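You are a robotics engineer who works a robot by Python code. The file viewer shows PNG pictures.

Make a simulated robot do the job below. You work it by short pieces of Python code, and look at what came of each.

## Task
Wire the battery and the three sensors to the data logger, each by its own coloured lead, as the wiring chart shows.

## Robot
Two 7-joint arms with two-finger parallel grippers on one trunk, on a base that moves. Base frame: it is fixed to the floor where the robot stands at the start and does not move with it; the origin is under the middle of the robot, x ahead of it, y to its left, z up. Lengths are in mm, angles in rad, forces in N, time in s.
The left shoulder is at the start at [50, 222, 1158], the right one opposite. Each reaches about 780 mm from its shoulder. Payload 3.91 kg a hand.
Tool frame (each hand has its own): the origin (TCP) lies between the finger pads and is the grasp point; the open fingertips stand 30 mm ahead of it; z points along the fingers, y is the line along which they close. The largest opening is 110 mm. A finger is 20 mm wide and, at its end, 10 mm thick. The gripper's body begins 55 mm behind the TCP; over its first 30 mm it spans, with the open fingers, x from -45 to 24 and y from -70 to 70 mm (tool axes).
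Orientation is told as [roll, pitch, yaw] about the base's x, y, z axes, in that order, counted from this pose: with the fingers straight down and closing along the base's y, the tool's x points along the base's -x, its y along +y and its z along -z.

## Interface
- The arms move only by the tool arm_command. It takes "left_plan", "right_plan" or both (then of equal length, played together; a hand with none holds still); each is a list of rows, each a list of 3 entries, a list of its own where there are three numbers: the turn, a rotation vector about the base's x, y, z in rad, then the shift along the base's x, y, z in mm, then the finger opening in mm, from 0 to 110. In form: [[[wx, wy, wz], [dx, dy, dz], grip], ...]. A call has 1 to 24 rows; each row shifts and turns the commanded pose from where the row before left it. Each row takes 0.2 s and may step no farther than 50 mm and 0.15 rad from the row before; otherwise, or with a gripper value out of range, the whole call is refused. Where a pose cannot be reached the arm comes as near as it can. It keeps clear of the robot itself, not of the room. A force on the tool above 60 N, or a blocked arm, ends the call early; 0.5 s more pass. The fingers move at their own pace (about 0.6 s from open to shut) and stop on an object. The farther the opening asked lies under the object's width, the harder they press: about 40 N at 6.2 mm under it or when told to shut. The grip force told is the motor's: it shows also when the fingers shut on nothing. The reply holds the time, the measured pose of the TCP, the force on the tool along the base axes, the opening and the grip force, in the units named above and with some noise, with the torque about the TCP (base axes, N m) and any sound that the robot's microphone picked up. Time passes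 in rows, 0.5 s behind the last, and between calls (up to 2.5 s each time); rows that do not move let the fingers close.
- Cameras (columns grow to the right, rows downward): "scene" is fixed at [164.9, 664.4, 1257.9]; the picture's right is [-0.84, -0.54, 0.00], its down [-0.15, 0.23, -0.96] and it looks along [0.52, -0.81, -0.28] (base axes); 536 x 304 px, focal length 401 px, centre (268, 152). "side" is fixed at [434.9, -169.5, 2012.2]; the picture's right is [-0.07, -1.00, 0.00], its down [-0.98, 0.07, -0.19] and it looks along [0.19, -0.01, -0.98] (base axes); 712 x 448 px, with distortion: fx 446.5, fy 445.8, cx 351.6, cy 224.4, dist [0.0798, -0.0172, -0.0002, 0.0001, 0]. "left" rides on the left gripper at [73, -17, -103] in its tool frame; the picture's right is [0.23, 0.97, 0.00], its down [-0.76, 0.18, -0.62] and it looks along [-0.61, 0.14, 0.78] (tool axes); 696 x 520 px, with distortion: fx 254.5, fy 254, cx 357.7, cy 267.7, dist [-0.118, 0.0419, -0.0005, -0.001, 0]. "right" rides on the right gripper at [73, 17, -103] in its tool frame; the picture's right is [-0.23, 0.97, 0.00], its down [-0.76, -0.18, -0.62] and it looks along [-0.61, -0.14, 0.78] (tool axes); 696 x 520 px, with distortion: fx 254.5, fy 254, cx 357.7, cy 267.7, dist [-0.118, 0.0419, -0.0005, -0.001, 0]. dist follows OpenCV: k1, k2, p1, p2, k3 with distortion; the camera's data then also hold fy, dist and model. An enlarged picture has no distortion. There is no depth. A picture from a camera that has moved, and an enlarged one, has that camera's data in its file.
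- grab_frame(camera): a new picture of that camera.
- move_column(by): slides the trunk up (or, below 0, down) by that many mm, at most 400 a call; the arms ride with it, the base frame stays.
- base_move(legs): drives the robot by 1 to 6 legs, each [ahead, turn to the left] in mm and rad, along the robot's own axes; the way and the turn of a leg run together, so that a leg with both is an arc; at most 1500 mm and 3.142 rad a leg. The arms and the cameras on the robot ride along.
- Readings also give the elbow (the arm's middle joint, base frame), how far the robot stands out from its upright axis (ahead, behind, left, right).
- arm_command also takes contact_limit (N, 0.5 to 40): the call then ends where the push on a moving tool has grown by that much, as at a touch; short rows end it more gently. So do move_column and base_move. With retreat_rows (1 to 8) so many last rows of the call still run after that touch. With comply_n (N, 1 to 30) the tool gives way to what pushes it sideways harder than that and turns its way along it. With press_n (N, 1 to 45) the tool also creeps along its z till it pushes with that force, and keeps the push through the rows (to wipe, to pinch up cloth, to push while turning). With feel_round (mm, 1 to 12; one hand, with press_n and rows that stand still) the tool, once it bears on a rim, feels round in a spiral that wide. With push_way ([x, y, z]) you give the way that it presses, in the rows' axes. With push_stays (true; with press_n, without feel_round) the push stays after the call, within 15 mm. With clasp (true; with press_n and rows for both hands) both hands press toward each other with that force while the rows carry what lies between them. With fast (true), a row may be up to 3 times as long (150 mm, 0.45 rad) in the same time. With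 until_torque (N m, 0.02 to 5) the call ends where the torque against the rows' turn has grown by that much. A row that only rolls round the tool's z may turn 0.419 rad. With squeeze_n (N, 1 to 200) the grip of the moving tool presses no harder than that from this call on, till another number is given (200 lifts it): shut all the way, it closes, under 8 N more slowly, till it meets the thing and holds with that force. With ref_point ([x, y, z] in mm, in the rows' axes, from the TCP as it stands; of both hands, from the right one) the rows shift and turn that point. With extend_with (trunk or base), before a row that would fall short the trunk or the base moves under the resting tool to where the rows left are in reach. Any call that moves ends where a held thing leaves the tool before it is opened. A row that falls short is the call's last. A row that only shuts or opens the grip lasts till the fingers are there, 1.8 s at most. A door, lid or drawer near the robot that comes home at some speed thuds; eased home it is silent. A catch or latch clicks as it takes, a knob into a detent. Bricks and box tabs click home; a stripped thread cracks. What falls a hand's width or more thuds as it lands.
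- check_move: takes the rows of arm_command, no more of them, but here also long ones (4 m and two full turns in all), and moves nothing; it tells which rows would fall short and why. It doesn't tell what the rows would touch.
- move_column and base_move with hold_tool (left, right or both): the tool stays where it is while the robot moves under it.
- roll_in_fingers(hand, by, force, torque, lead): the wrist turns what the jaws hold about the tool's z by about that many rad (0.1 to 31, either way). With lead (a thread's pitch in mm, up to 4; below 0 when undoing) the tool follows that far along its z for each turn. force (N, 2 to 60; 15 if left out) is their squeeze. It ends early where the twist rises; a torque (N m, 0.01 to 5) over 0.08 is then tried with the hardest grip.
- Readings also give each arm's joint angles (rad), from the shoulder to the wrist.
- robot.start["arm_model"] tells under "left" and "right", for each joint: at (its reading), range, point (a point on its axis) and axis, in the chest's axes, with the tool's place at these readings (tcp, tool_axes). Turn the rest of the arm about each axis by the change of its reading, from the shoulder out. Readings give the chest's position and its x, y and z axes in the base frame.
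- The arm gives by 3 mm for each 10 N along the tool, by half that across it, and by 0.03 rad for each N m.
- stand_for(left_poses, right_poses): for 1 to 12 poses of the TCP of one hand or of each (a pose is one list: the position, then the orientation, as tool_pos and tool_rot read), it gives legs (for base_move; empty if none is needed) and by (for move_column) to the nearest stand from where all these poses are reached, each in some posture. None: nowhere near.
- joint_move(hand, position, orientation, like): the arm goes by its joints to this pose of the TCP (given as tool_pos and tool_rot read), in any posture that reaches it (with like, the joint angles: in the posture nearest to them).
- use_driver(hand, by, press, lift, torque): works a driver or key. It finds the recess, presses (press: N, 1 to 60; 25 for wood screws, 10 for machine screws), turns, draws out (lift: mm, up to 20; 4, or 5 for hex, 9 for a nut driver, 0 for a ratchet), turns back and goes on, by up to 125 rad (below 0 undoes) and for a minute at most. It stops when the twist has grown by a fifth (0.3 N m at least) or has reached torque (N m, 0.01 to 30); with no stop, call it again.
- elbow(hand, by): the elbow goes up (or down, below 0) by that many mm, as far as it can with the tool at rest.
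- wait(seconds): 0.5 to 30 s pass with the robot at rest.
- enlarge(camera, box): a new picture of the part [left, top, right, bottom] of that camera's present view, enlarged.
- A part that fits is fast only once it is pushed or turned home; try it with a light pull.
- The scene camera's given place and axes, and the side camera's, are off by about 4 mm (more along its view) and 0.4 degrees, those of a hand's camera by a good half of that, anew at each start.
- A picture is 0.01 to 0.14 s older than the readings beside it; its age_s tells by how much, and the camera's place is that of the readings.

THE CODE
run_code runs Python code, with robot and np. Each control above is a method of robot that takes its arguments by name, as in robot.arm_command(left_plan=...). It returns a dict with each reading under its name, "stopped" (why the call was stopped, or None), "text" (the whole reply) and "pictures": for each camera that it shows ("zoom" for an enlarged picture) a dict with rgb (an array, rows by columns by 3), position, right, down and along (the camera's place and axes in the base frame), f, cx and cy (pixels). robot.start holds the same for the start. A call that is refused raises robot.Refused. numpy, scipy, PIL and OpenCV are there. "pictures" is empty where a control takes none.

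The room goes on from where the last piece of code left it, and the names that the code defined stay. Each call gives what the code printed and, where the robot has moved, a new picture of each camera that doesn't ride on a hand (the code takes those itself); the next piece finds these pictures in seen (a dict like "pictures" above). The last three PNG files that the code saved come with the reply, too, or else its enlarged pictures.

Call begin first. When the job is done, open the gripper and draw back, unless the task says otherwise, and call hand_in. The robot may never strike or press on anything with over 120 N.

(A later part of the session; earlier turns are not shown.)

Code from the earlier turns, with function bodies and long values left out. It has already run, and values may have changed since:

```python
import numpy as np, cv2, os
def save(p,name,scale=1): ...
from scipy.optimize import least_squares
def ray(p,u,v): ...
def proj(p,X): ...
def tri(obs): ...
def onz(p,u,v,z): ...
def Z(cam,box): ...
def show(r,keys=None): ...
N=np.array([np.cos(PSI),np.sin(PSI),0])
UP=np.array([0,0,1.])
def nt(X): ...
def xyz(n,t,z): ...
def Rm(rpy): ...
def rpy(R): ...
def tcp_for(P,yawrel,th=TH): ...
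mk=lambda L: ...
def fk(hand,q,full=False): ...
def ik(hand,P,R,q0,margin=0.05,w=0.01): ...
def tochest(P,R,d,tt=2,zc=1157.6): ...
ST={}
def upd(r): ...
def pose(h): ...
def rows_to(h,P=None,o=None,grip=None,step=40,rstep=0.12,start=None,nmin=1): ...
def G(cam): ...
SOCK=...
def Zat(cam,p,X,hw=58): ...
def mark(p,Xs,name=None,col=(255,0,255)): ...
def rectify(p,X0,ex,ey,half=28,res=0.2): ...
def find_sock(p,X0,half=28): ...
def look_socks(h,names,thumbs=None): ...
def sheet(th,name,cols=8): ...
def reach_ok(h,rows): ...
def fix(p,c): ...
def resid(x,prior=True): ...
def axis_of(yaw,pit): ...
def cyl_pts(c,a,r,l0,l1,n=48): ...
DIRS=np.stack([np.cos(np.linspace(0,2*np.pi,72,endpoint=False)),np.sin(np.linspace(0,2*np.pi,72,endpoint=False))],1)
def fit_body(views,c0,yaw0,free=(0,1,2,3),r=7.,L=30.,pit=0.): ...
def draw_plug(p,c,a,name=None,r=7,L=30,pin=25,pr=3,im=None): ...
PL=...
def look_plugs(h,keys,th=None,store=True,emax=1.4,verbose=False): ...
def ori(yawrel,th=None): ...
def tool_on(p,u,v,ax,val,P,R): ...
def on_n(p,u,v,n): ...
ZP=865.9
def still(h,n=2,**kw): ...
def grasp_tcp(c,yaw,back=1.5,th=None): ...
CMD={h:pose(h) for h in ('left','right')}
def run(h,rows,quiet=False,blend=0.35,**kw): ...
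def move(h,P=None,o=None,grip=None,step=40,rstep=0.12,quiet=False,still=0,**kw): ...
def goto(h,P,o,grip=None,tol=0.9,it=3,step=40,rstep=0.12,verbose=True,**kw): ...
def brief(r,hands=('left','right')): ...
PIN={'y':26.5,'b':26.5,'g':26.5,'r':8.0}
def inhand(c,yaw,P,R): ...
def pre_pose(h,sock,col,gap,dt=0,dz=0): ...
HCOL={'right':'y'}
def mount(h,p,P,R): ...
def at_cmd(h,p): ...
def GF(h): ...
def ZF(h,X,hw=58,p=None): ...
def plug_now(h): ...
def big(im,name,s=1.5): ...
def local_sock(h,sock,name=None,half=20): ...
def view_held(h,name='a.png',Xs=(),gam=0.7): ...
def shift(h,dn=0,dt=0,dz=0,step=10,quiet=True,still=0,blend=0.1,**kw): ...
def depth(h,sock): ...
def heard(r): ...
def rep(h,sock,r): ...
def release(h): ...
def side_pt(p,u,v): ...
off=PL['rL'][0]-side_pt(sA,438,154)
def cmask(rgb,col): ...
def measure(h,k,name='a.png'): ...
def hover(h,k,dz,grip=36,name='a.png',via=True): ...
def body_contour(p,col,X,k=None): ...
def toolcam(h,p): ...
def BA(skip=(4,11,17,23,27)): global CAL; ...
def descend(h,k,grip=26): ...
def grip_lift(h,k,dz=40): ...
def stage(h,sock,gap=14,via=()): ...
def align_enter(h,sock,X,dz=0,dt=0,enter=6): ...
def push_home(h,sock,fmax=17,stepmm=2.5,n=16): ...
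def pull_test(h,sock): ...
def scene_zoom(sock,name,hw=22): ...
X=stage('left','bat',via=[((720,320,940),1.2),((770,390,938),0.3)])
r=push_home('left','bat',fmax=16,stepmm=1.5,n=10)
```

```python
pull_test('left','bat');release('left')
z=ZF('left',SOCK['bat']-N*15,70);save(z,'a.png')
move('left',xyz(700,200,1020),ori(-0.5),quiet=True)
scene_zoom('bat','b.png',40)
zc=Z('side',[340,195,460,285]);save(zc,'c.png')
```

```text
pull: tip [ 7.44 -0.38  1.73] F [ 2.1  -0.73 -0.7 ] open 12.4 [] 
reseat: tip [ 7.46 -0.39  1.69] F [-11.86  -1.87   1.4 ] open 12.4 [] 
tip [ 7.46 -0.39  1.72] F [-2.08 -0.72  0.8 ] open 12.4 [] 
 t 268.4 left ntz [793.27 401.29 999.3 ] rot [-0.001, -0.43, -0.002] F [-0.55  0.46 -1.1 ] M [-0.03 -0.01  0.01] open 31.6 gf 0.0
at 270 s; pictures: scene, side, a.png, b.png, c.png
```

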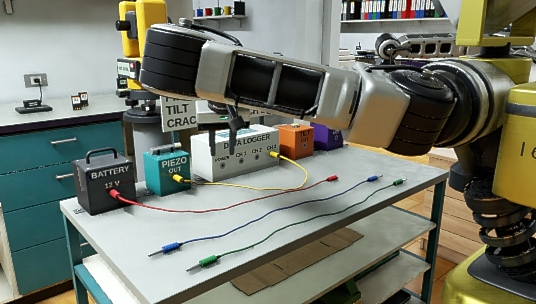

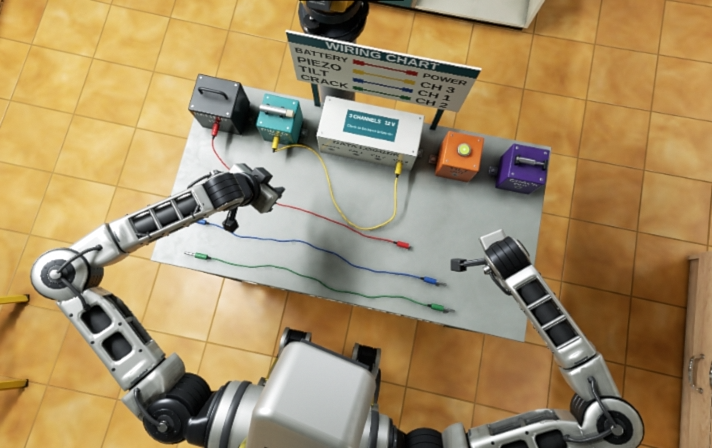

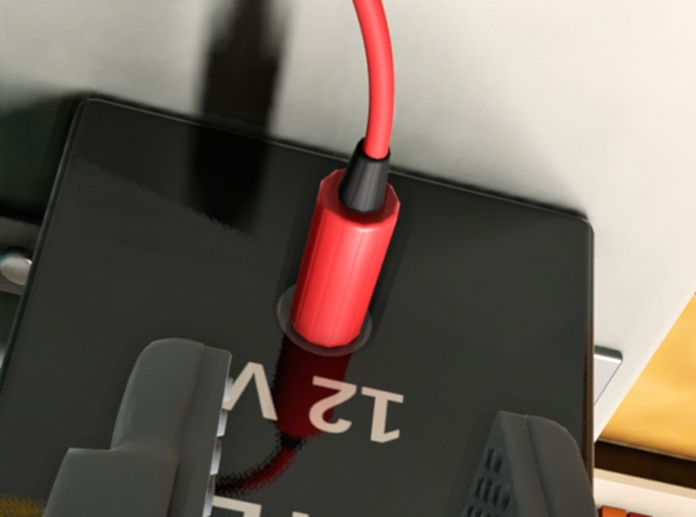

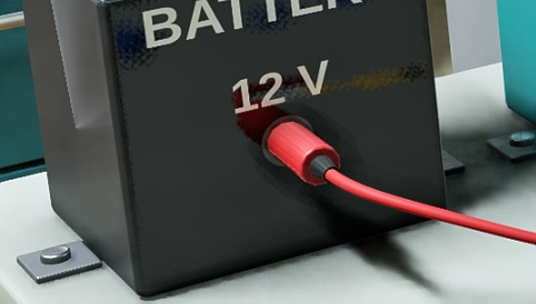

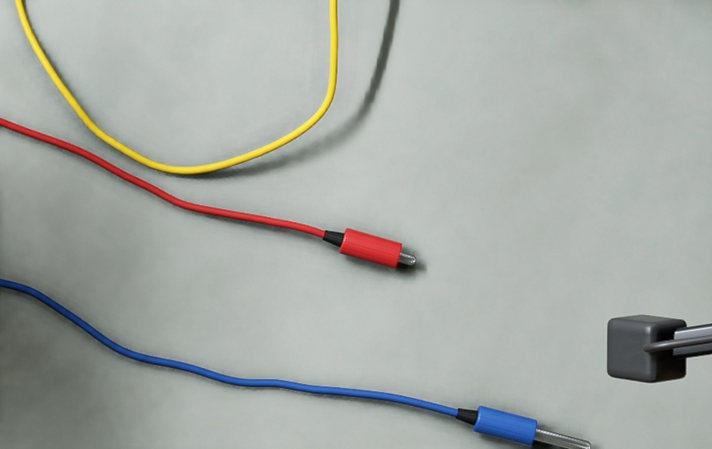

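```python
move('right',xyz(560,-400,1050),ori(-0.8),quiet=True)
def from_side(k,z,c_uv,tip_uv):
    c=side_pt(z,*c_uv)+off;tip=side_pt(z,*tip_uv)+off;d=nt(tip-c);c[2]=ZP;PL[k]=[c,np.arctan2(d[1],d[0])];print(k,nt(c),PL[k][1])
from_side('rR',zc,(371,248),(415,261))
Pg=grasp_tcp(*PL['rR'])
rows=rows_to('left',Pg+UP*70,ori(PL['rR'][1]),36,start=CMD['left'],step=30)
print(robot.check_move(left_plan=rows+[[[0,0,0],[0,0,-70],36]])['text'])
```

```text
rR [ 656.15 -133.87  865.9 ] -1.6440793902561202
every row is in reach
at 271 s; pictures: scene, side
```

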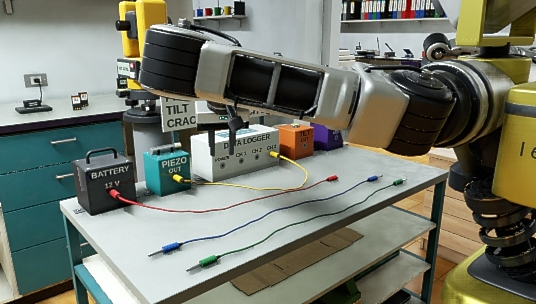

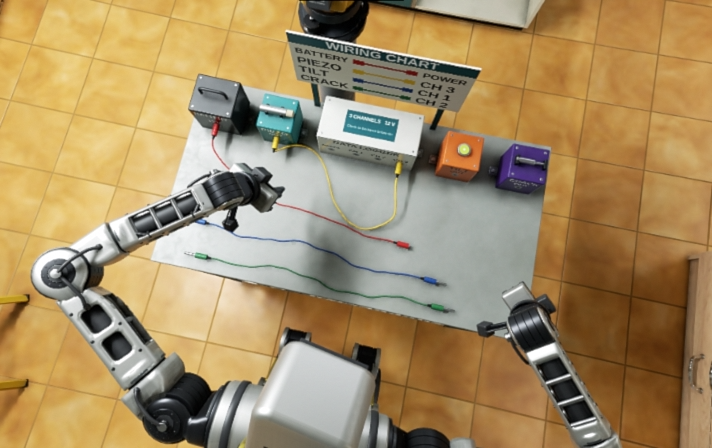

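```python
def fit_body(views,c0,yaw0,free=(0,1,2,3),r=7.,L=30.,pit=0.):
    x0=np.r_[c0,yaw0,pit,r,L];free=list(free);W=[]
    for p,h in views:
        d=proj(p,c0-axis_of(yaw0,0)*10)-proj(p,c0);d/=np.linalg.norm(d)
        W.append(np.where(DIRS@d>np.cos(np.radians(50)),0.1,1.0))
    def f(y):
        x=x0.copy();x[free]=y;P=cyl_pts(x[:3],axis_of(x[3],x[4]),x[5],-x[6]/2,x[6]/2);o=[]
        for (p,h),w in zip(views,W):
            dist=(x[:3]-p['position'])@p['along']
            o.append(w*((proj(p,P)@DIRS.T).max(0)-(h@DIRS.T).max(0)-1.5)*dist/p['f'])
        return np.concatenate(o)
    s=least_squares(f,x0[free],loss='soft_l1',f_scale=0.3);x=x0.copy();x[free]=s.x
    return x,np.sqrt((f(s.x)**2).mean())
hover('left','rR',70,name='a.png');hover('left','rR',28,name='b.png');save(G('left'),'l.png')
```

```text
t 274.6 left ntz [ 658.36 -119.84  960.5 ] rot [-0.003, -0.434, -1.645] F [-0.32 -1.03  0.2 ] M [ 0.01 -0.04  0.01] open 35.4 gf 0.0
rR [ 657.42 -135.93  865.9 ] yaw -1.639 rms 0.19 shift [ 1.27 -2.05  0.  ]
 t 276.5 left ntz [ 658.37 -122.66  919.4 ] rot [0.006, -0.44, -1.639] F [-0.17 -0.47 -0.4 ] M [-0.03  0.01 -0.01] open 35.4 gf 0.0
rR [ 657.88 -134.88  865.9 ] yaw -1.639 rms 0.14 shift [0.47 1.05 0.  ]
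at 276 s; pictures: scene, side, a.png, b.png, l.png
```

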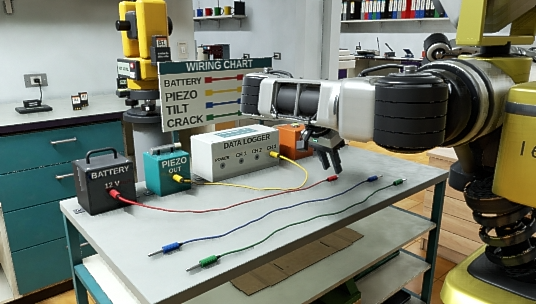

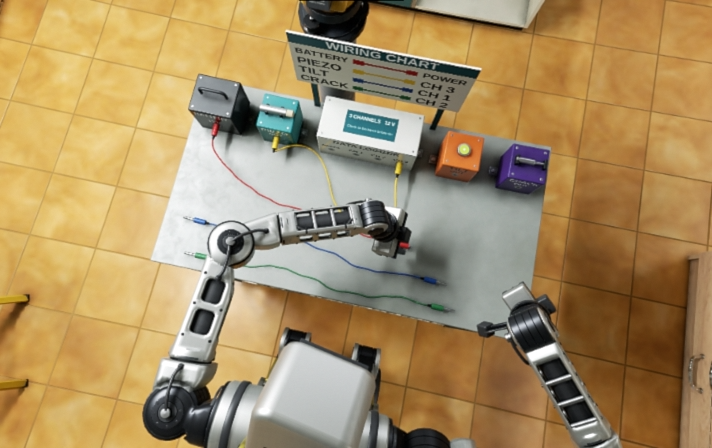

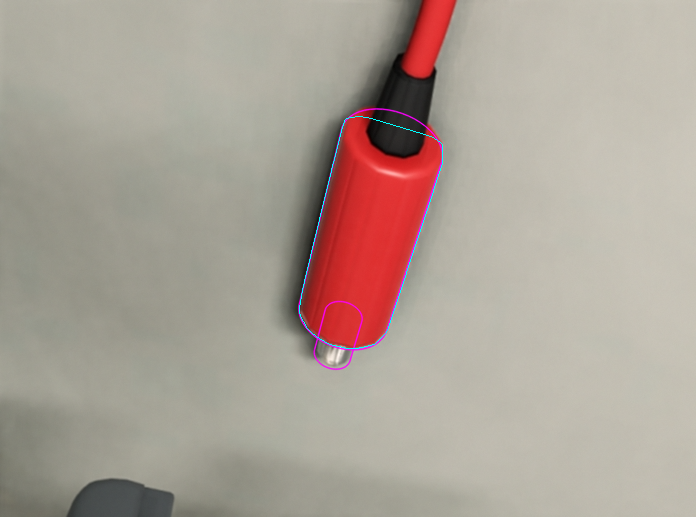

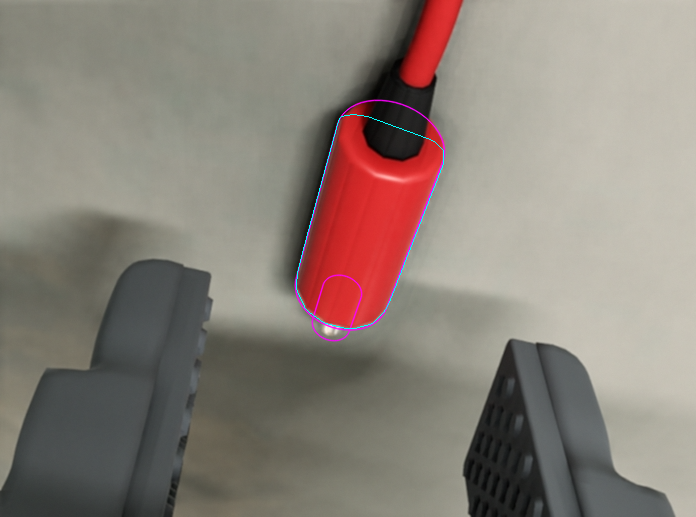

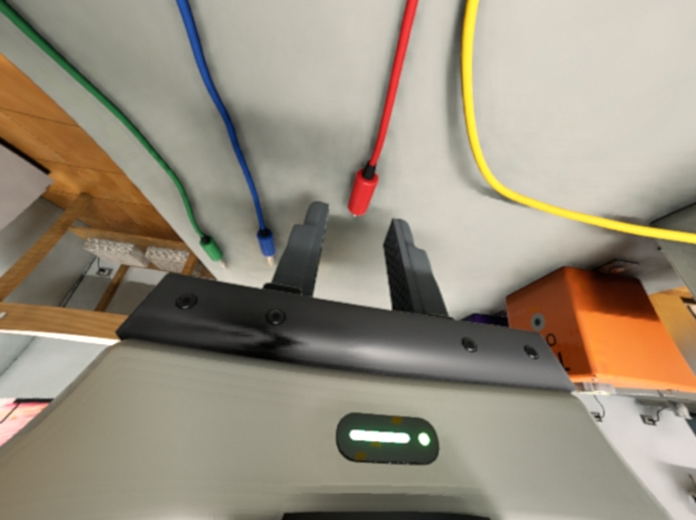

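```python
r=descend('left','rR',grip=28)
if not r['stopped'] and nt(r['left_wrist_force'])[2]<1: r=shift('left',0,0,-0.6,step=0.3,contact_limit=2.5,still=2,quiet=False)
grip_lift('left','rR',dz=55)
X=stage('left','power',via=[((700,-50,955),-1.1),((765,60,948),-0.3)])
```

```text
t 279.4 left ntz [ 660.55 -120.55  892.5 ] rot [-0.003, -0.436, -1.638] F [-0.05 -0.54 -0.3 ] M [-0.03  0.01  0.02] open 28.6 gf 0.1
rR [ 657.51 -134.49  865.9 ] yaw -1.638 rms 0.2 shift [-0.37  0.39  0.  ]
plug in tool [-1.09 -0.56 28.66] yaw diff 0.0010986333974623008
 t 280.4 left ntz [ 660.62 -120.42  892.1 ] rot [-0.001, -0.436, -1.634] F [0.96 0.29 1.2 ] M [-0.01 -0.01 -0.04] open 28.6 gf 0.2
 t 281.4 left ntz [ 660.62 -120.42  892.1 ] rot [-0.001, -0.436, -1.634] F [ 0.45 -0.81  0.4 ] M [0.   0.   0.02] open 12.3 gf 39.8
 t 283.1 left ntz [ 657.91 -122.17  945.1 ] rot [-0.004, -0.435, -1.638] F [-0.77 -0.23  0.3 ] M [ 0.01 -0.01  0.02] open 12.3 gf 40.0
(array([-1.39,  0.  , 28.29]), array([-0.91,  0.  ,  0.42]))
 t 290.1 left ntz [808.7   86.25 928.9 ] rot [-0.001, -0.434, 0.002] F [-0.01 -0.32 -0.7 ] M [-0.01  0.04  0.01] open 12.3 gf 39.7
power seen at [858.    84.8  912.95] vs map [  0.   -13.15  10.  ] score -0.7 dia 9.5
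at 290 s; pictures: scene, side, b.png, a.png
```

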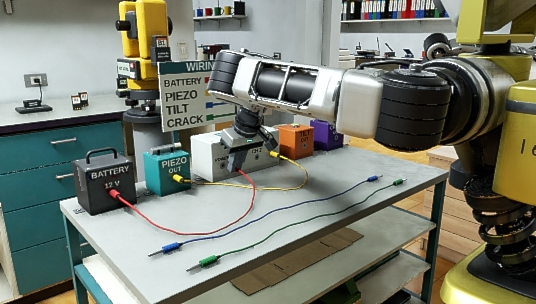

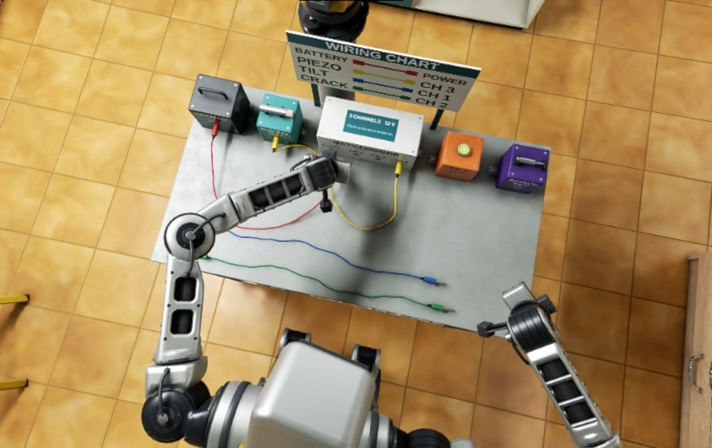

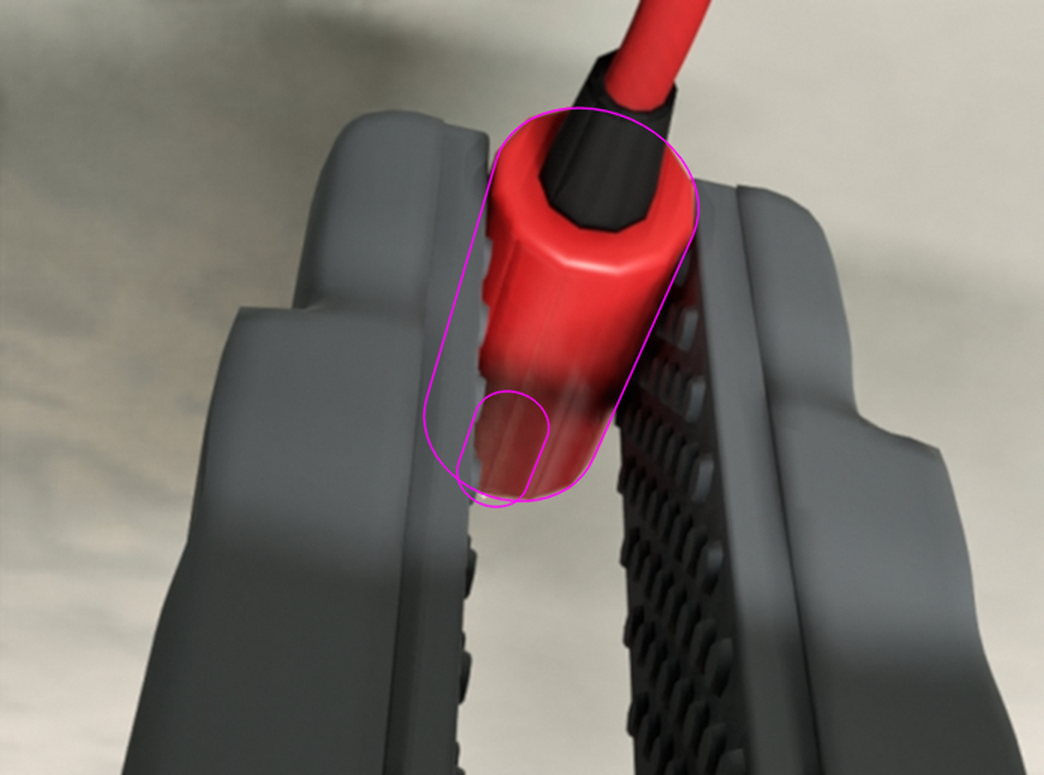

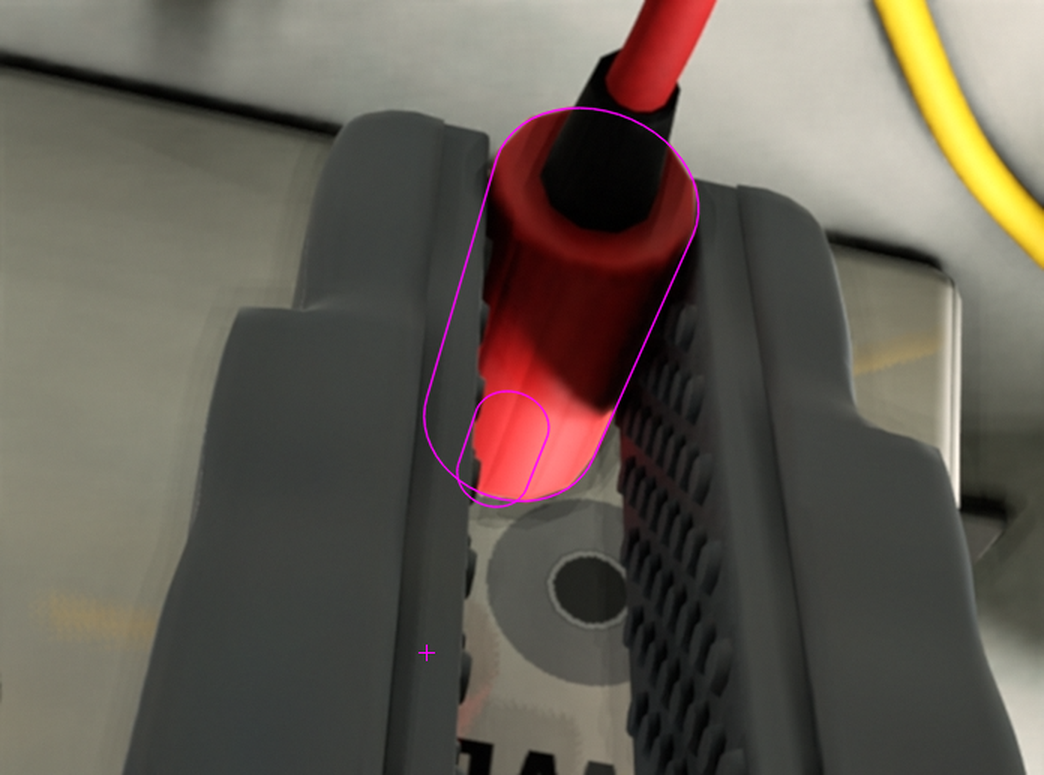

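```python
shift('left',0,3,0,still=2)
X,sc,dia=local_sock('left','power',half=13)
z=view_held('left','a.png',[X],gam=1)
```

```text
power seen at [858.    97.6  903.84] vs map [ 0.   -0.35  0.89] score 0.11 dia 6.35
at 291 s; pictures: scene, side, a.png
```

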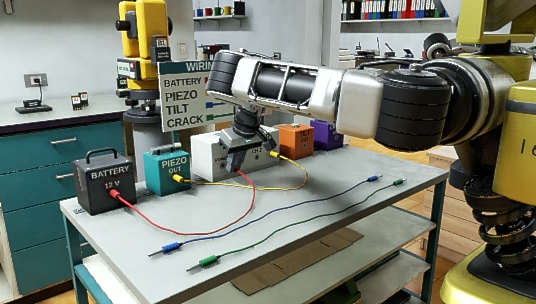

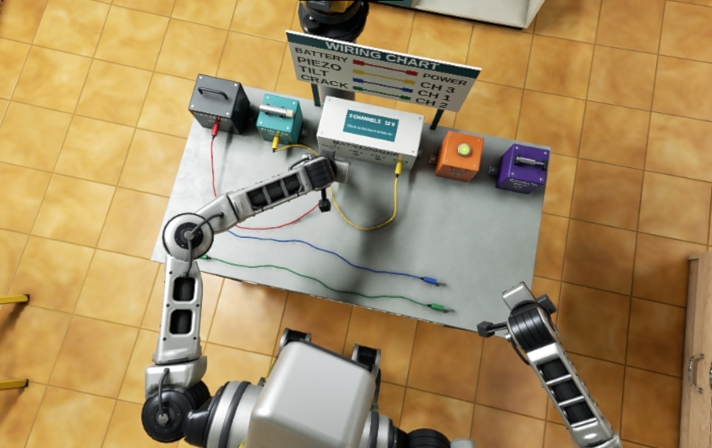

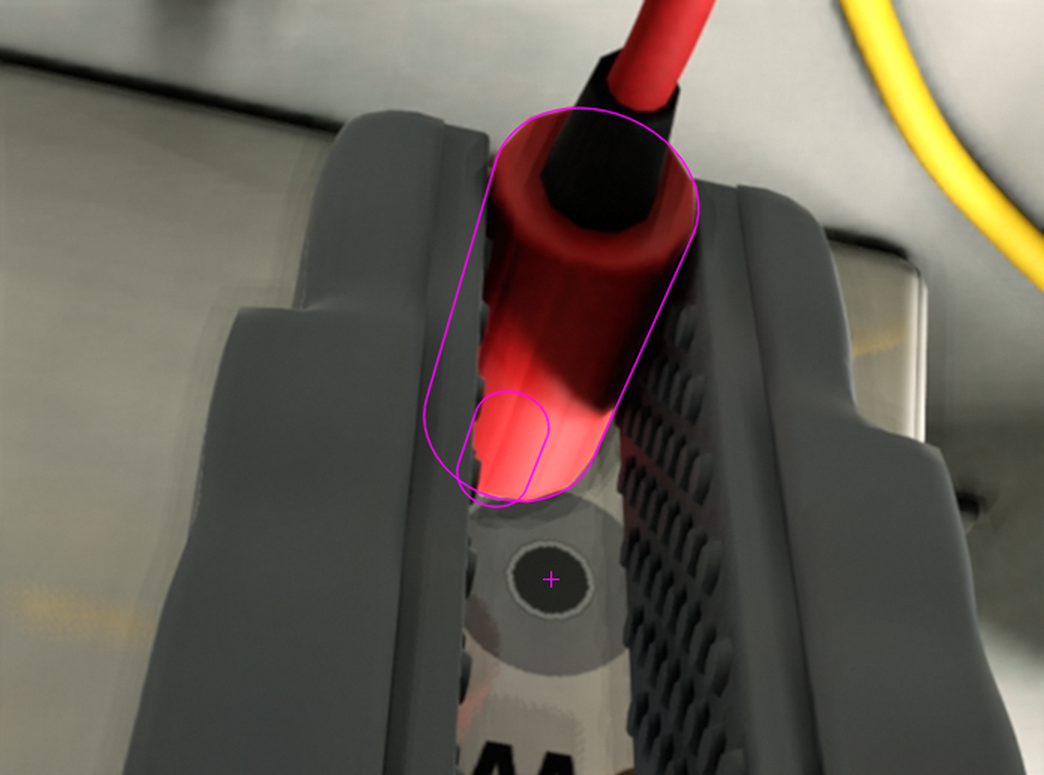

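```python
r=align_enter('left','power',X,dz=0.7,dt=0.2,enter=2)
F=nt(r['left_wrist_force'])
if not r['stopped'] and F[0]>-5:
    r=push_home('left','power',fmax=16,stepmm=1.5,n=12)
z=view_held('left','a.png',gam=1)
scene_zoom('power','b.png',40);
```

```text
tip to socket [13.95  7.78  0.79]
tip [-0.35  0.23  1.15] F [-3.87  0.72  0.6 ] open 12.3 [] 
tip [0.57 0.03 0.11] F [-4.78  0.97 -0.5 ] open 12.3 [] 
tip [ 2.28 -0.51  0.87] F [-8.75  0.31  0.6 ] open 12.3 [] 
tip [ 2.72 -0.51  0.97] F [-8.27  0.45 -0.3 ] open 12.3 [] 
tip [ 2.82 -0.88  0.2 ] F [-9.74  2.21  1.1 ] open 12.3 [] 
tip [ 3.32 -0.9   0.2 ] F [-12.49   1.28   0.2 ] open 12.3 [] 
tip [ 6.09 -0.26  0.43] F [-9.32  1.5   0.5 ] open 12.3 ['heard: snap'] 
tip [ 6.6  -0.42  0.4 ] F [-12.7    1.64   1.8 ] open 12.3 [] 
tip [ 6.63 -0.44  0.4 ] F [-14.37   0.93   2.2 ] open 12.3 [] 
tip [6.74 0.31 2.09] F [-18.84   0.54   2.3 ] open 12.3 []
at 303 s; pictures: scene, side, a.png, b.png
```

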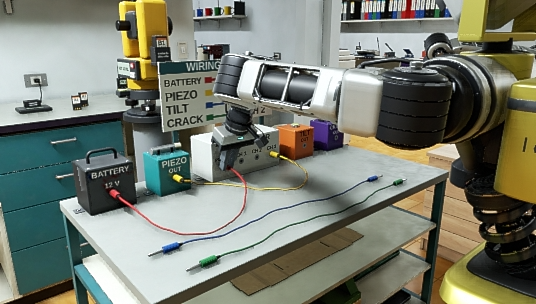

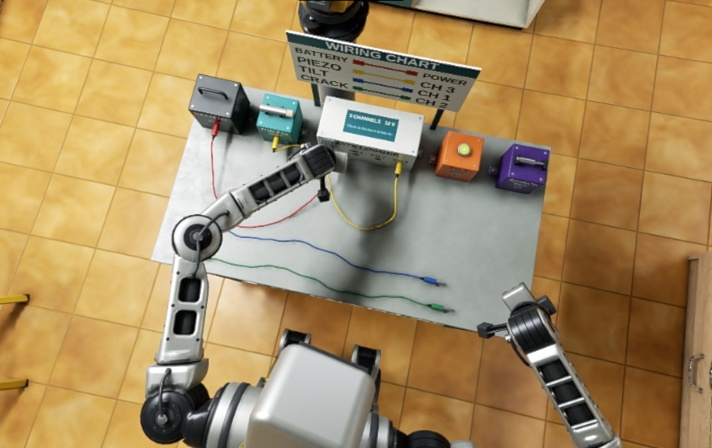

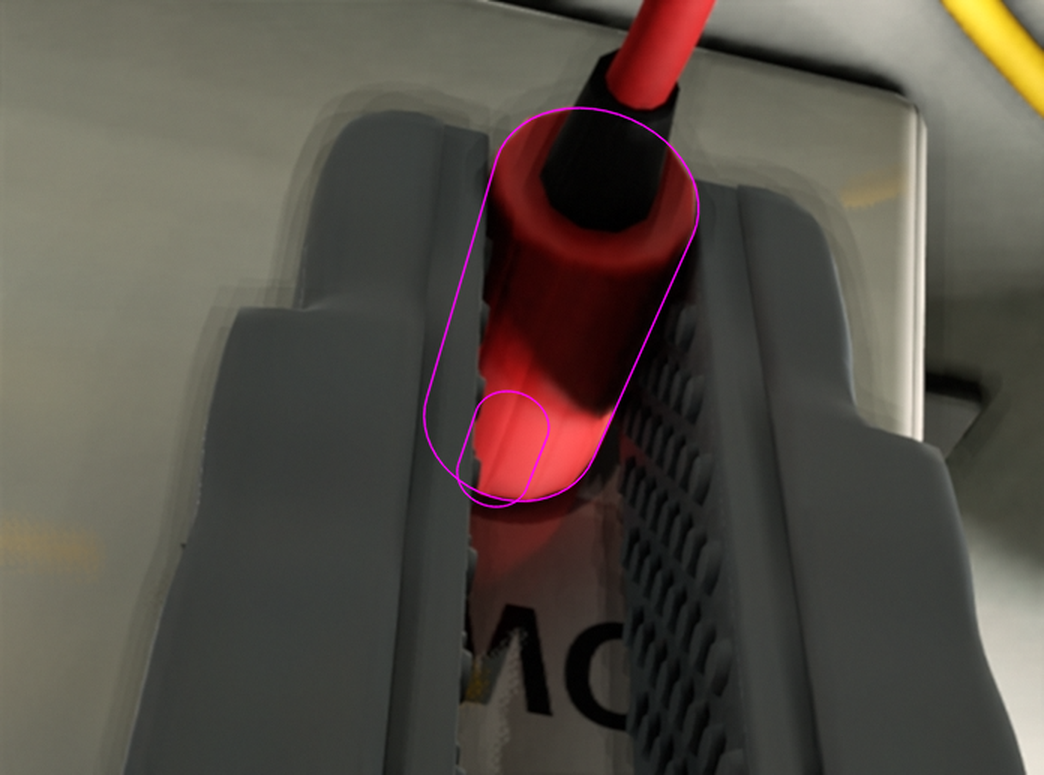

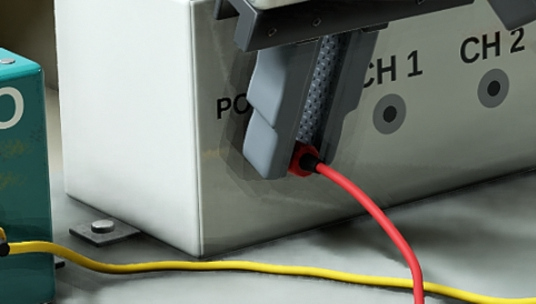

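```python
pull_test('left','power');release('left')
z=ZF('left',SOCK['power']-N*15,70);save(z,'a.png')
move('left',xyz(560,100,1050),ori(0.5),quiet=True)
move('left',xyz(440,330,1080),ori(1.0),quiet=True);brief(upd(robot.wait(seconds=0.5)),['left'])
scene_zoom('power','b.png',50)
zc=Z('side',[160,110,480,330]);save(zc,'c.png')
```

```text
pull: tip [6.7  0.27 2.16] F [ 3.81 -0.53  0.  ] open 12.3 [] 
reseat: tip [6.8  0.21 2.17] F [-10.74   1.39   1.5 ] open 12.3 [] 
tip [6.73 0.16 2.22] F [-2.77  0.53  0.2 ] open 12.3 [] 
 t 313.1 left ntz [794.33  98.76 998.8 ] rot [0.002, -0.437, 0.0] F [ 0.95 -0.03 -0.7 ] M [-0.02  0.03  0.02] open 32.4 gf 0.0
 t 316.6 left ntz [ 495.    224.42 1065.7 ] rot [0.002, -0.435, 0.772] F [-0.68 -0.52  0.8 ] M [-0.02 -0.02  0.  ] open 32.4 gf 0.1
at 317 s; pictures: scene, side, a.png, b.png, c.png
```

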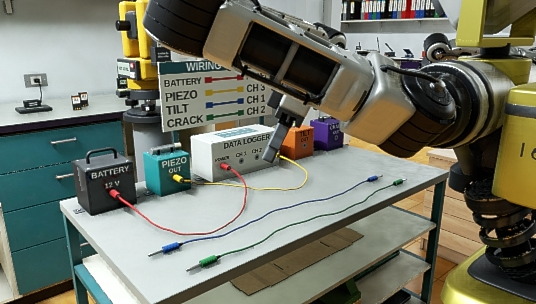

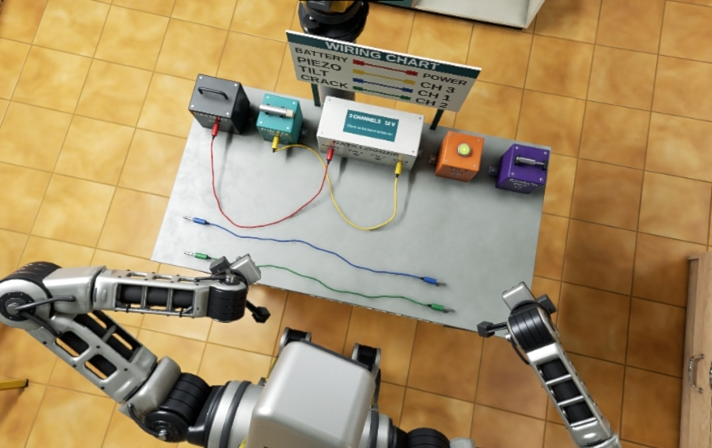

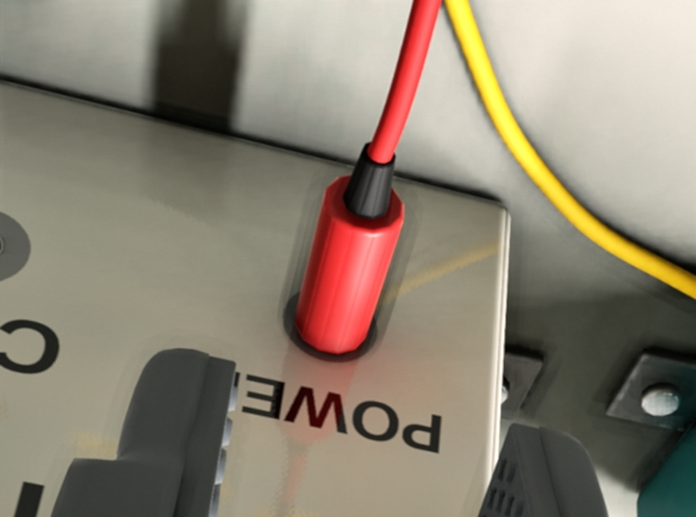

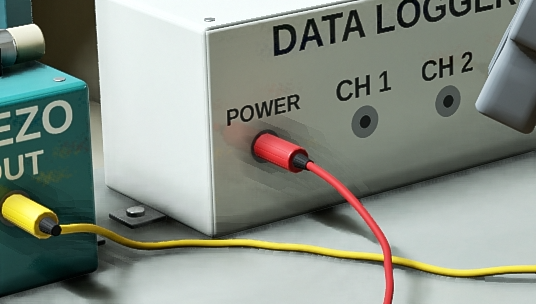

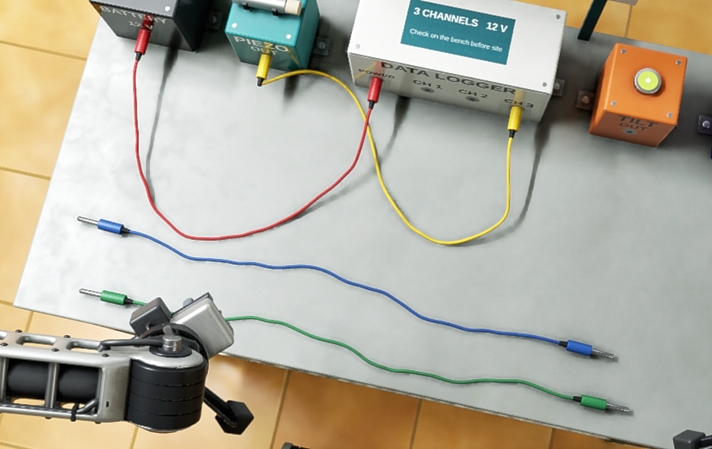

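```python
print(ST['left_joint angles'],nt(CMD['left'][0]))
r=robot.check_move(left_plan=rows_to('left',xyz(440,330,1080),ori(1.0),start=CMD['left']));print(r['text'])
r=run('left',[[[0,0,0],xyz(10,0,0).tolist(),32]]*2,quiet=True);print(r['text'])
```

```text
[2.306, 0.932, -1.929, 2.51, 1.688, -1.665, 2.246] [ 494.71  224.33 1065.9 ]
left hand would fall short: row 1, 2, 3 (row 1: joint 4 at its end (1 is at the shoulder); short by 37.0 mm and 0.07 rad; the last pose is in reach with the trunk moved by -100.0 mm; with extend_with the robot looks for a place from which the rows are in reach)
t: 317.4
left_tool_pos: [557.7, 66.4, 1066.0]
left_tool_rot: [0.003, -0.433, 0.482]
left_wrist_force: [0.0, 0.6, -0.1]
left_moment: [0.0, -0.01, -0.02]
left_opening: 32.4
left_grip_force: 0.0
left_joint angles: [2.274, 0.916, -1.941, 2.443, 1.649, -1.656, 2.201]
left_elbow: [506.4, 314.6, 1280.8]
right_tool_pos: [420.5, -543.0, 1050.0]
right_tool_rot: [0.001, -0.436, -1.088]
right_wrist_force: [-0.1, 0.1, -0.2]
right_moment: [-0.02, -0.02, 0.0]
right_opening: 32.3
right_grip_force: 0.1
right_joint angles: [2.129, 1.496, -1.901, 2.222, -1.84, 1.693, -1.674]
right_elbow: [119.6, -579.1, 1172.6]
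left joints allow a turn about the tool's z of: [5.061, -0.698]
trunk travel left (down, up): [-400.0, 82.0]
robot x, y, heading: [183.2, -54.5, -0.293]
stands out: [408.0, 293.0, 513.0, 581.0]
chest position: [182.9, -55.4, 1158.3]
chest axes: [[0.9575, -0.2883, 0.0001], [0.2883, 0.9575, 0.0], [-0.0001, 0.0001, 1.0]]
stops so far: 1
at 317 s; pictures: scene, side
```

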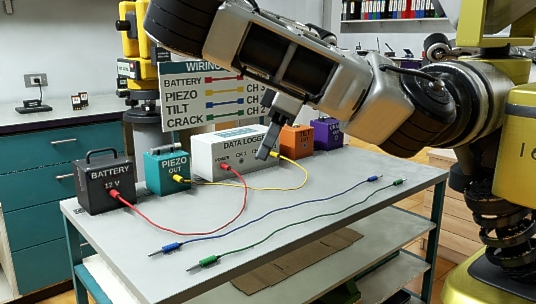

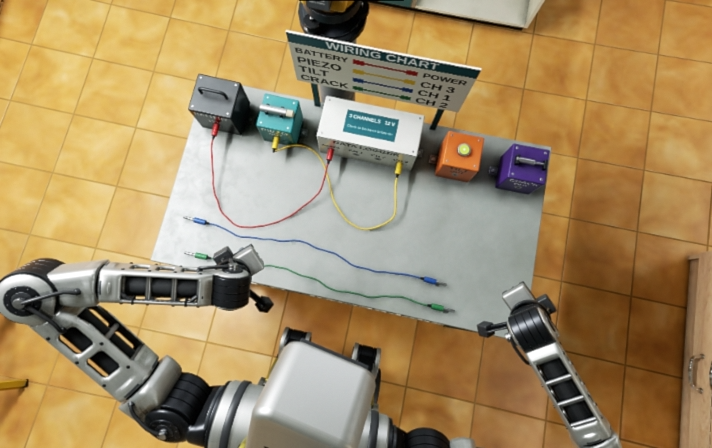

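```python
_run=run
def run(h,rows,quiet=False,blend=0.35,**kw):
    p=CMD[h][0]+np.sum([r[1] for r in rows],0)
    r=_run(h,rows,quiet,blend,**kw)
    if not r['stopped'] and np.linalg.norm(pose(h)[0]-p)>12: print('FELL SHORT',nt(pose(h)[0]-p));brief(r,[h])
    return r
CMD['left']=pose('left')
move('left',xyz(580,340,1020),ori(1.3),quiet=True,still=1)
from_side('bR',zc,(579,348),(616,358))
hover('right','bR',70,name='a.png');hover('right','bR',28,name='b.png');save(G('right'),'r.png')
```

```text
bR [ 581.42 -218.5   865.9 ] -1.6171941446108176
 t 322.0 right ntz [ 581.21 -204.02  961.8 ] rot [0.001, -0.438, -1.617] F [ 0.25 -0.13  0.2 ] M [0.   0.   0.04] open 36.2 gf 0.0
bR [ 581.61 -220.82  865.9 ] yaw -1.611 rms 0.19 shift [ 0.2  -2.33  0.  ]
 t 323.4 right ntz [ 583.27 -207.79  917.9 ] rot [-0.003, -0.438, -1.61] F [-0.13 -0.25 -0.5 ] M [-0.02  0.    0.03] open 36.2 gf 0.0
bR [ 581.42 -219.54  865.9 ] yaw -1.606 rms 0.18 shift [-0.19  1.28  0.  ]
at 323 s; pictures: scene, side, a.png, b.png, r.png
```

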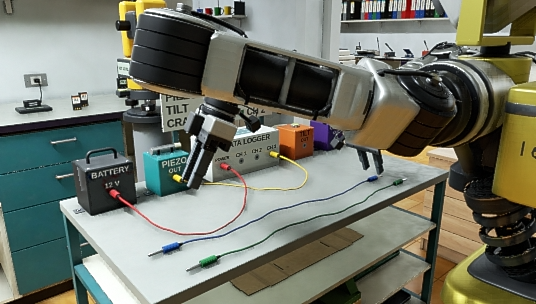

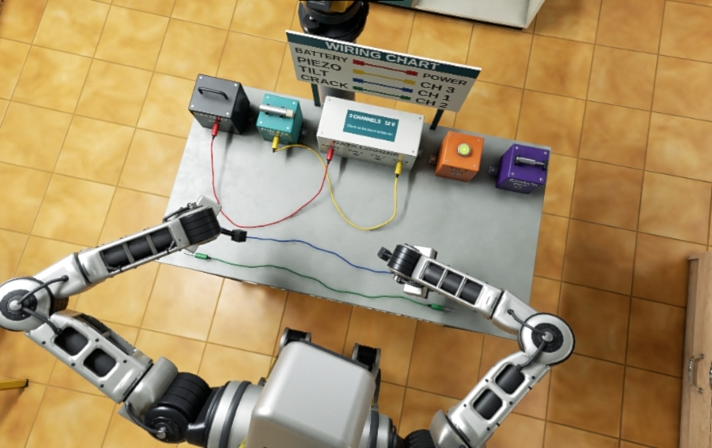

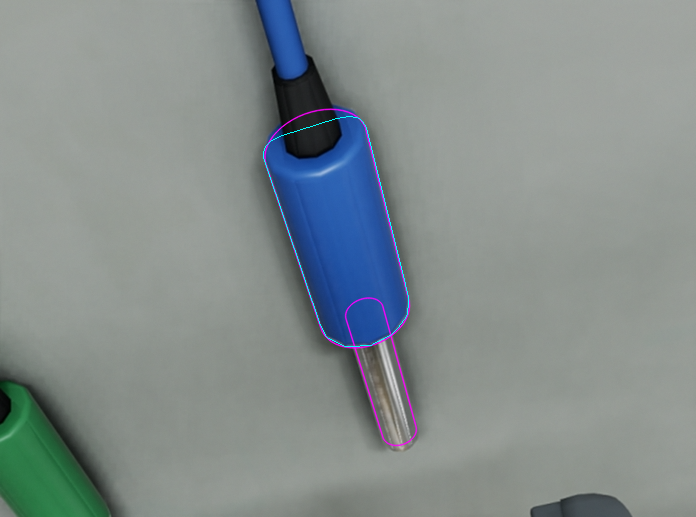

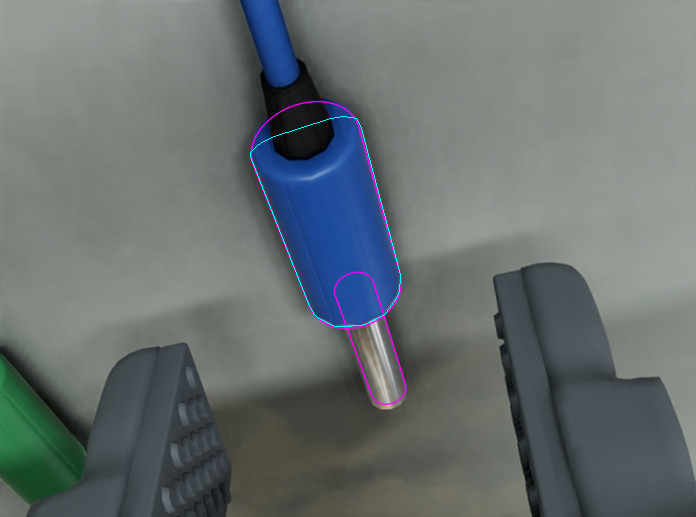

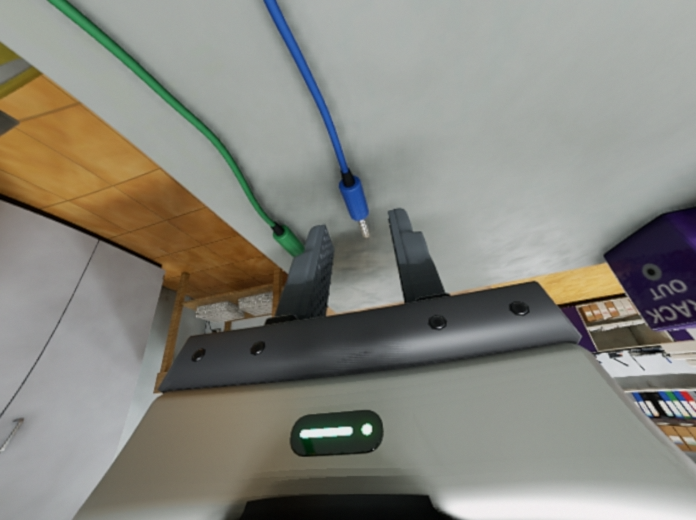

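```python
PIN.update(y=27.5,b=27.5,g=27.5)
def stage(h,sock,gap=14,via=(),lat=8):
    sg=1 if h=='right' else -1
    Pp,o=pre_pose(h,sock,HCOL[h],gap,dt=lat*sg)
    for P,y in via:
        r=move(h,xyz(*P),ori(y),step=20,rstep=0.08,quiet=True,blend=0.3)
        if r['stopped']: return
    r=move(h,Pp-N*12+UP*4,o,step=20,rstep=0.1,quiet=True,still=2,blend=0.3)
    if r['stopped']: return
    r=move(h,Pp,o,step=8,still=3,blend=0.2)
    X,sc,dia=local_sock(h,sock,half=13)
    view_held(h,'a.png',[X],gam=1.0 if h=='left' else 0.7)
    return X
r=descend('right','bR',grip=28)
if not r['stopped'] and nt(r['right_wrist_force'])[2]<1: r=shift('right',0,0,-0.6,step=0.3,contact_limit=2.5,still=2,quiet=False)
grip_lift('right','bR',dz=35)
X=stage('right','tilt',via=[((625,-330,930),-1.4),((715,-285,945),-0.8),((765,-225,940),-0.2)],lat=10)
```

```text
t 326.3 right ntz [ 581.65 -207.96  892.1 ] rot [-0.003, -0.438, -1.61] F [ 0.44 -0.08  1.  ] M [-0.01  0.01 -0.01] open 28.3 gf 0.0
bR [ 581.62 -218.55  865.9 ] yaw -1.605 rms 0.22 shift [0.2  0.99 0.  ]
plug in tool [-0.26  0.2  28.24] yaw diff 0.0009902343817933534
 t 327.3 right ntz [ 581.53 -207.89  892.1 ] rot [0.004, -0.436, -1.603] F [ 0.53 -1.09 -0.1 ] M [ 0.03  0.01 -0.02] open 12.7 gf 40.1
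 t 328.6 right ntz [ 582.38 -207.95  927.6 ] rot [0.004, -0.436, -1.603] F [-0.22  0.04 -0.2 ] M [0.   0.02 0.02] open 12.7 gf 40.4
(array([-0.26,  0.  , 28.24]), array([-0.91,  0.  ,  0.42]))
 t 336.5 right ntz [ 790.55 -217.31  927.8 ] rot [0.002, -0.433, 0.001] F [ 0.05  0.54 -1.2 ] M [ 0.04  0.01 -0.03] open 12.7 gf 39.9
tilt seen at [ 858.97 -227.31  904.68] vs map [-0.    0.14  1.95] score 0.81 dia 7.26
at 337 s; pictures: scene, side, b.png, a.png
```

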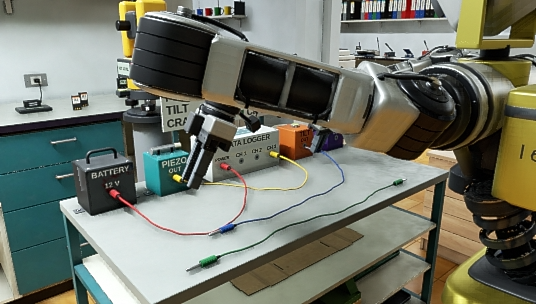

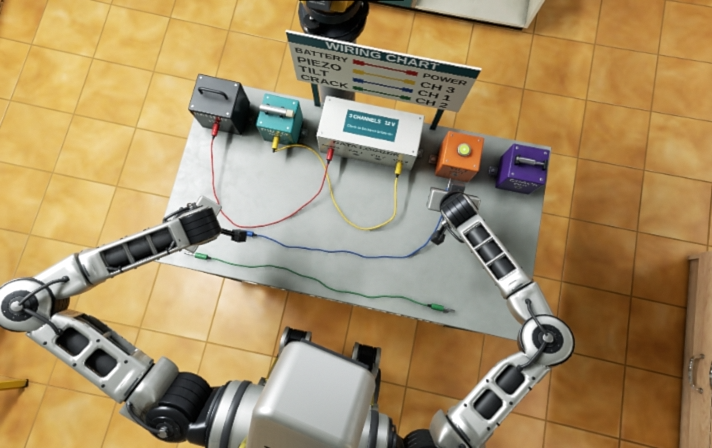

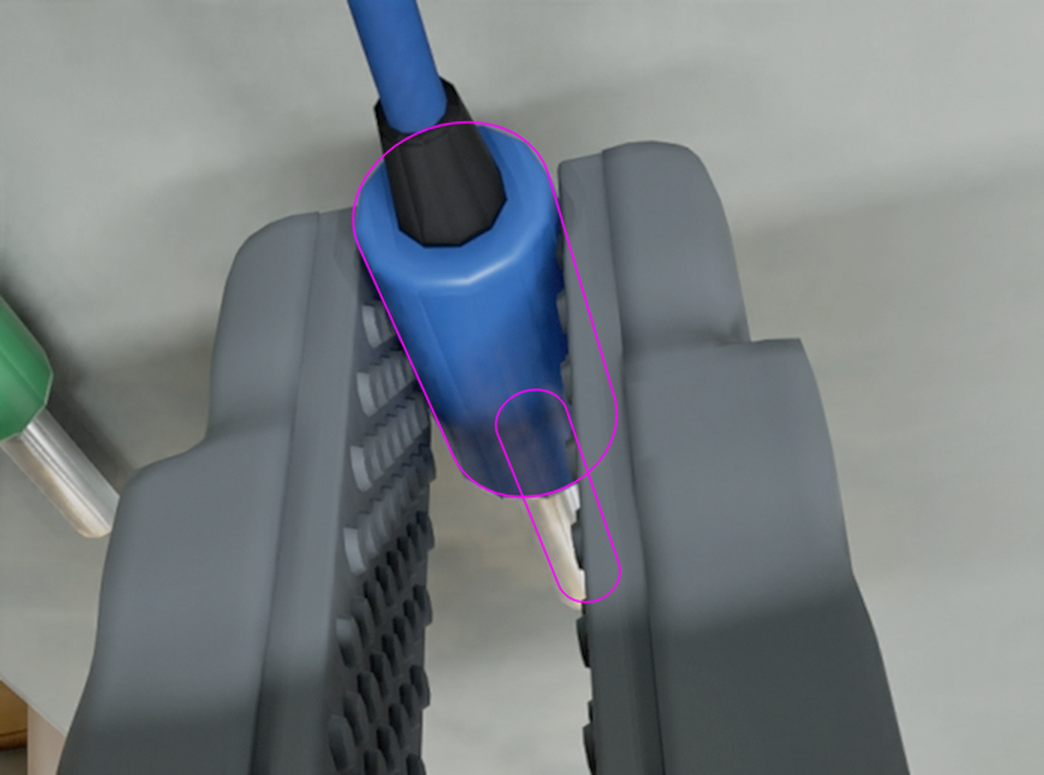

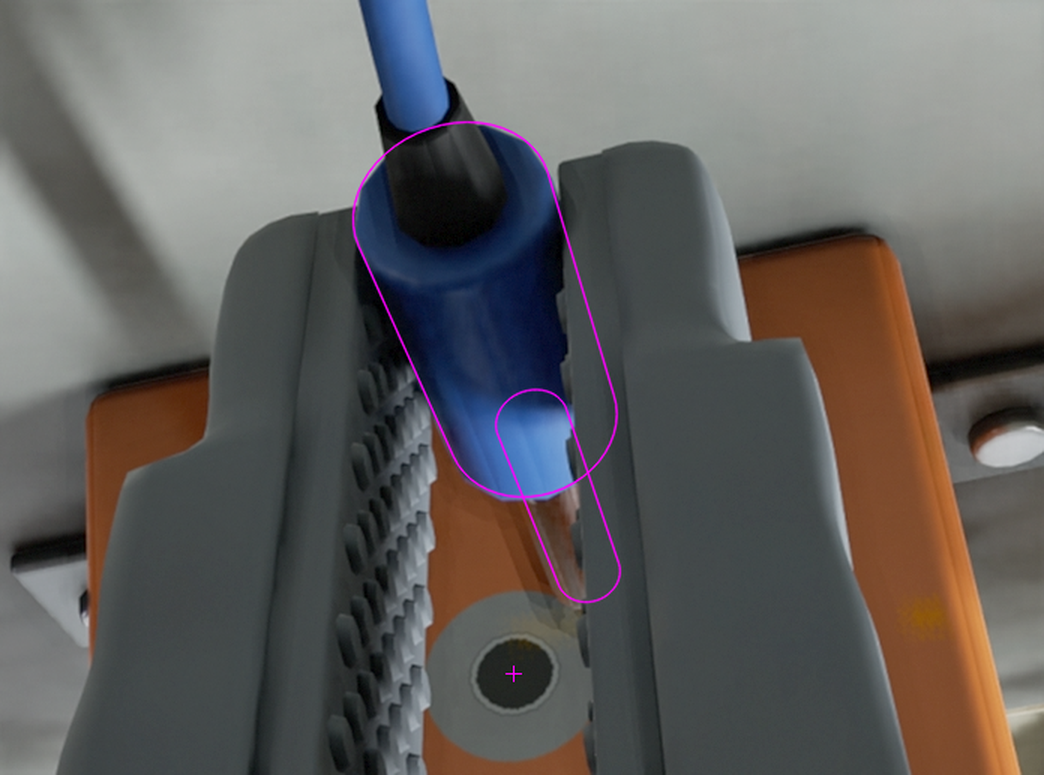

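```python
r=align_enter('right','tilt',X,dz=-0.3,dt=0.0,enter=5)
F=nt(r['right_wrist_force'])
if not r['stopped'] and F[0]>-5:
    shift('right',0,float(np.clip(F[1]*0.25,-0.5,0.5)),float(np.clip(F[2]*0.3,-0.7,0.7)),blend=0)
    r=push_home('right','tilt')
z=view_held('right','a.png')
scene_zoom('tilt','b.png',30);
```

```text
tip to socket [14.07 -9.91  2.07]
tip [4.19 0.15 0.4 ] F [-0.52  0.68  0.1 ] open 12.7 [] 
tip [ 5.41 -0.07  1.24] F [-2.27  1.31 -1.4 ] open 12.7 [] 
tip [ 8.68 -0.22  0.97] F [-4.75  0.88 -0.7 ] open 12.7 [] 
tip [12.95  0.02  0.88] F [-4.02  0.89 -1.6 ] open 12.7 [] 
tip [13.88 -0.53  2.73] F [-5.28  0.2  -0.1 ] open 12.7 [] 
tip [14.74 -1.07  0.97] F [-8.22  1.31 -0.5 ] open 12.7 [] 
tip [16.26  0.14  0.11] F [-10.27   0.48   1.  ] open 12.7 [] 
tip [20.15 -0.04  0.5 ] F [-9.3   0.04 -2.3 ] open 12.7 [] 
tip [21.93 -0.29  0.81] F [-9.51  0.4  -0.8 ] open 12.7 [] 
tip [24.62 -0.04  0.86] F [-9.24  0.89 -0.3 ] open 12.7 ['heard: snap'] 
tip [26.79 -0.65  0.76] F [-10.33   1.4    0.4 ] open 12.7 [] 
tip [26.77 -0.53  0.58] F [-17.65   1.1    0.6 ] open 12.7 []
at 351 s; pictures: scene, side, a.png, b.png
```

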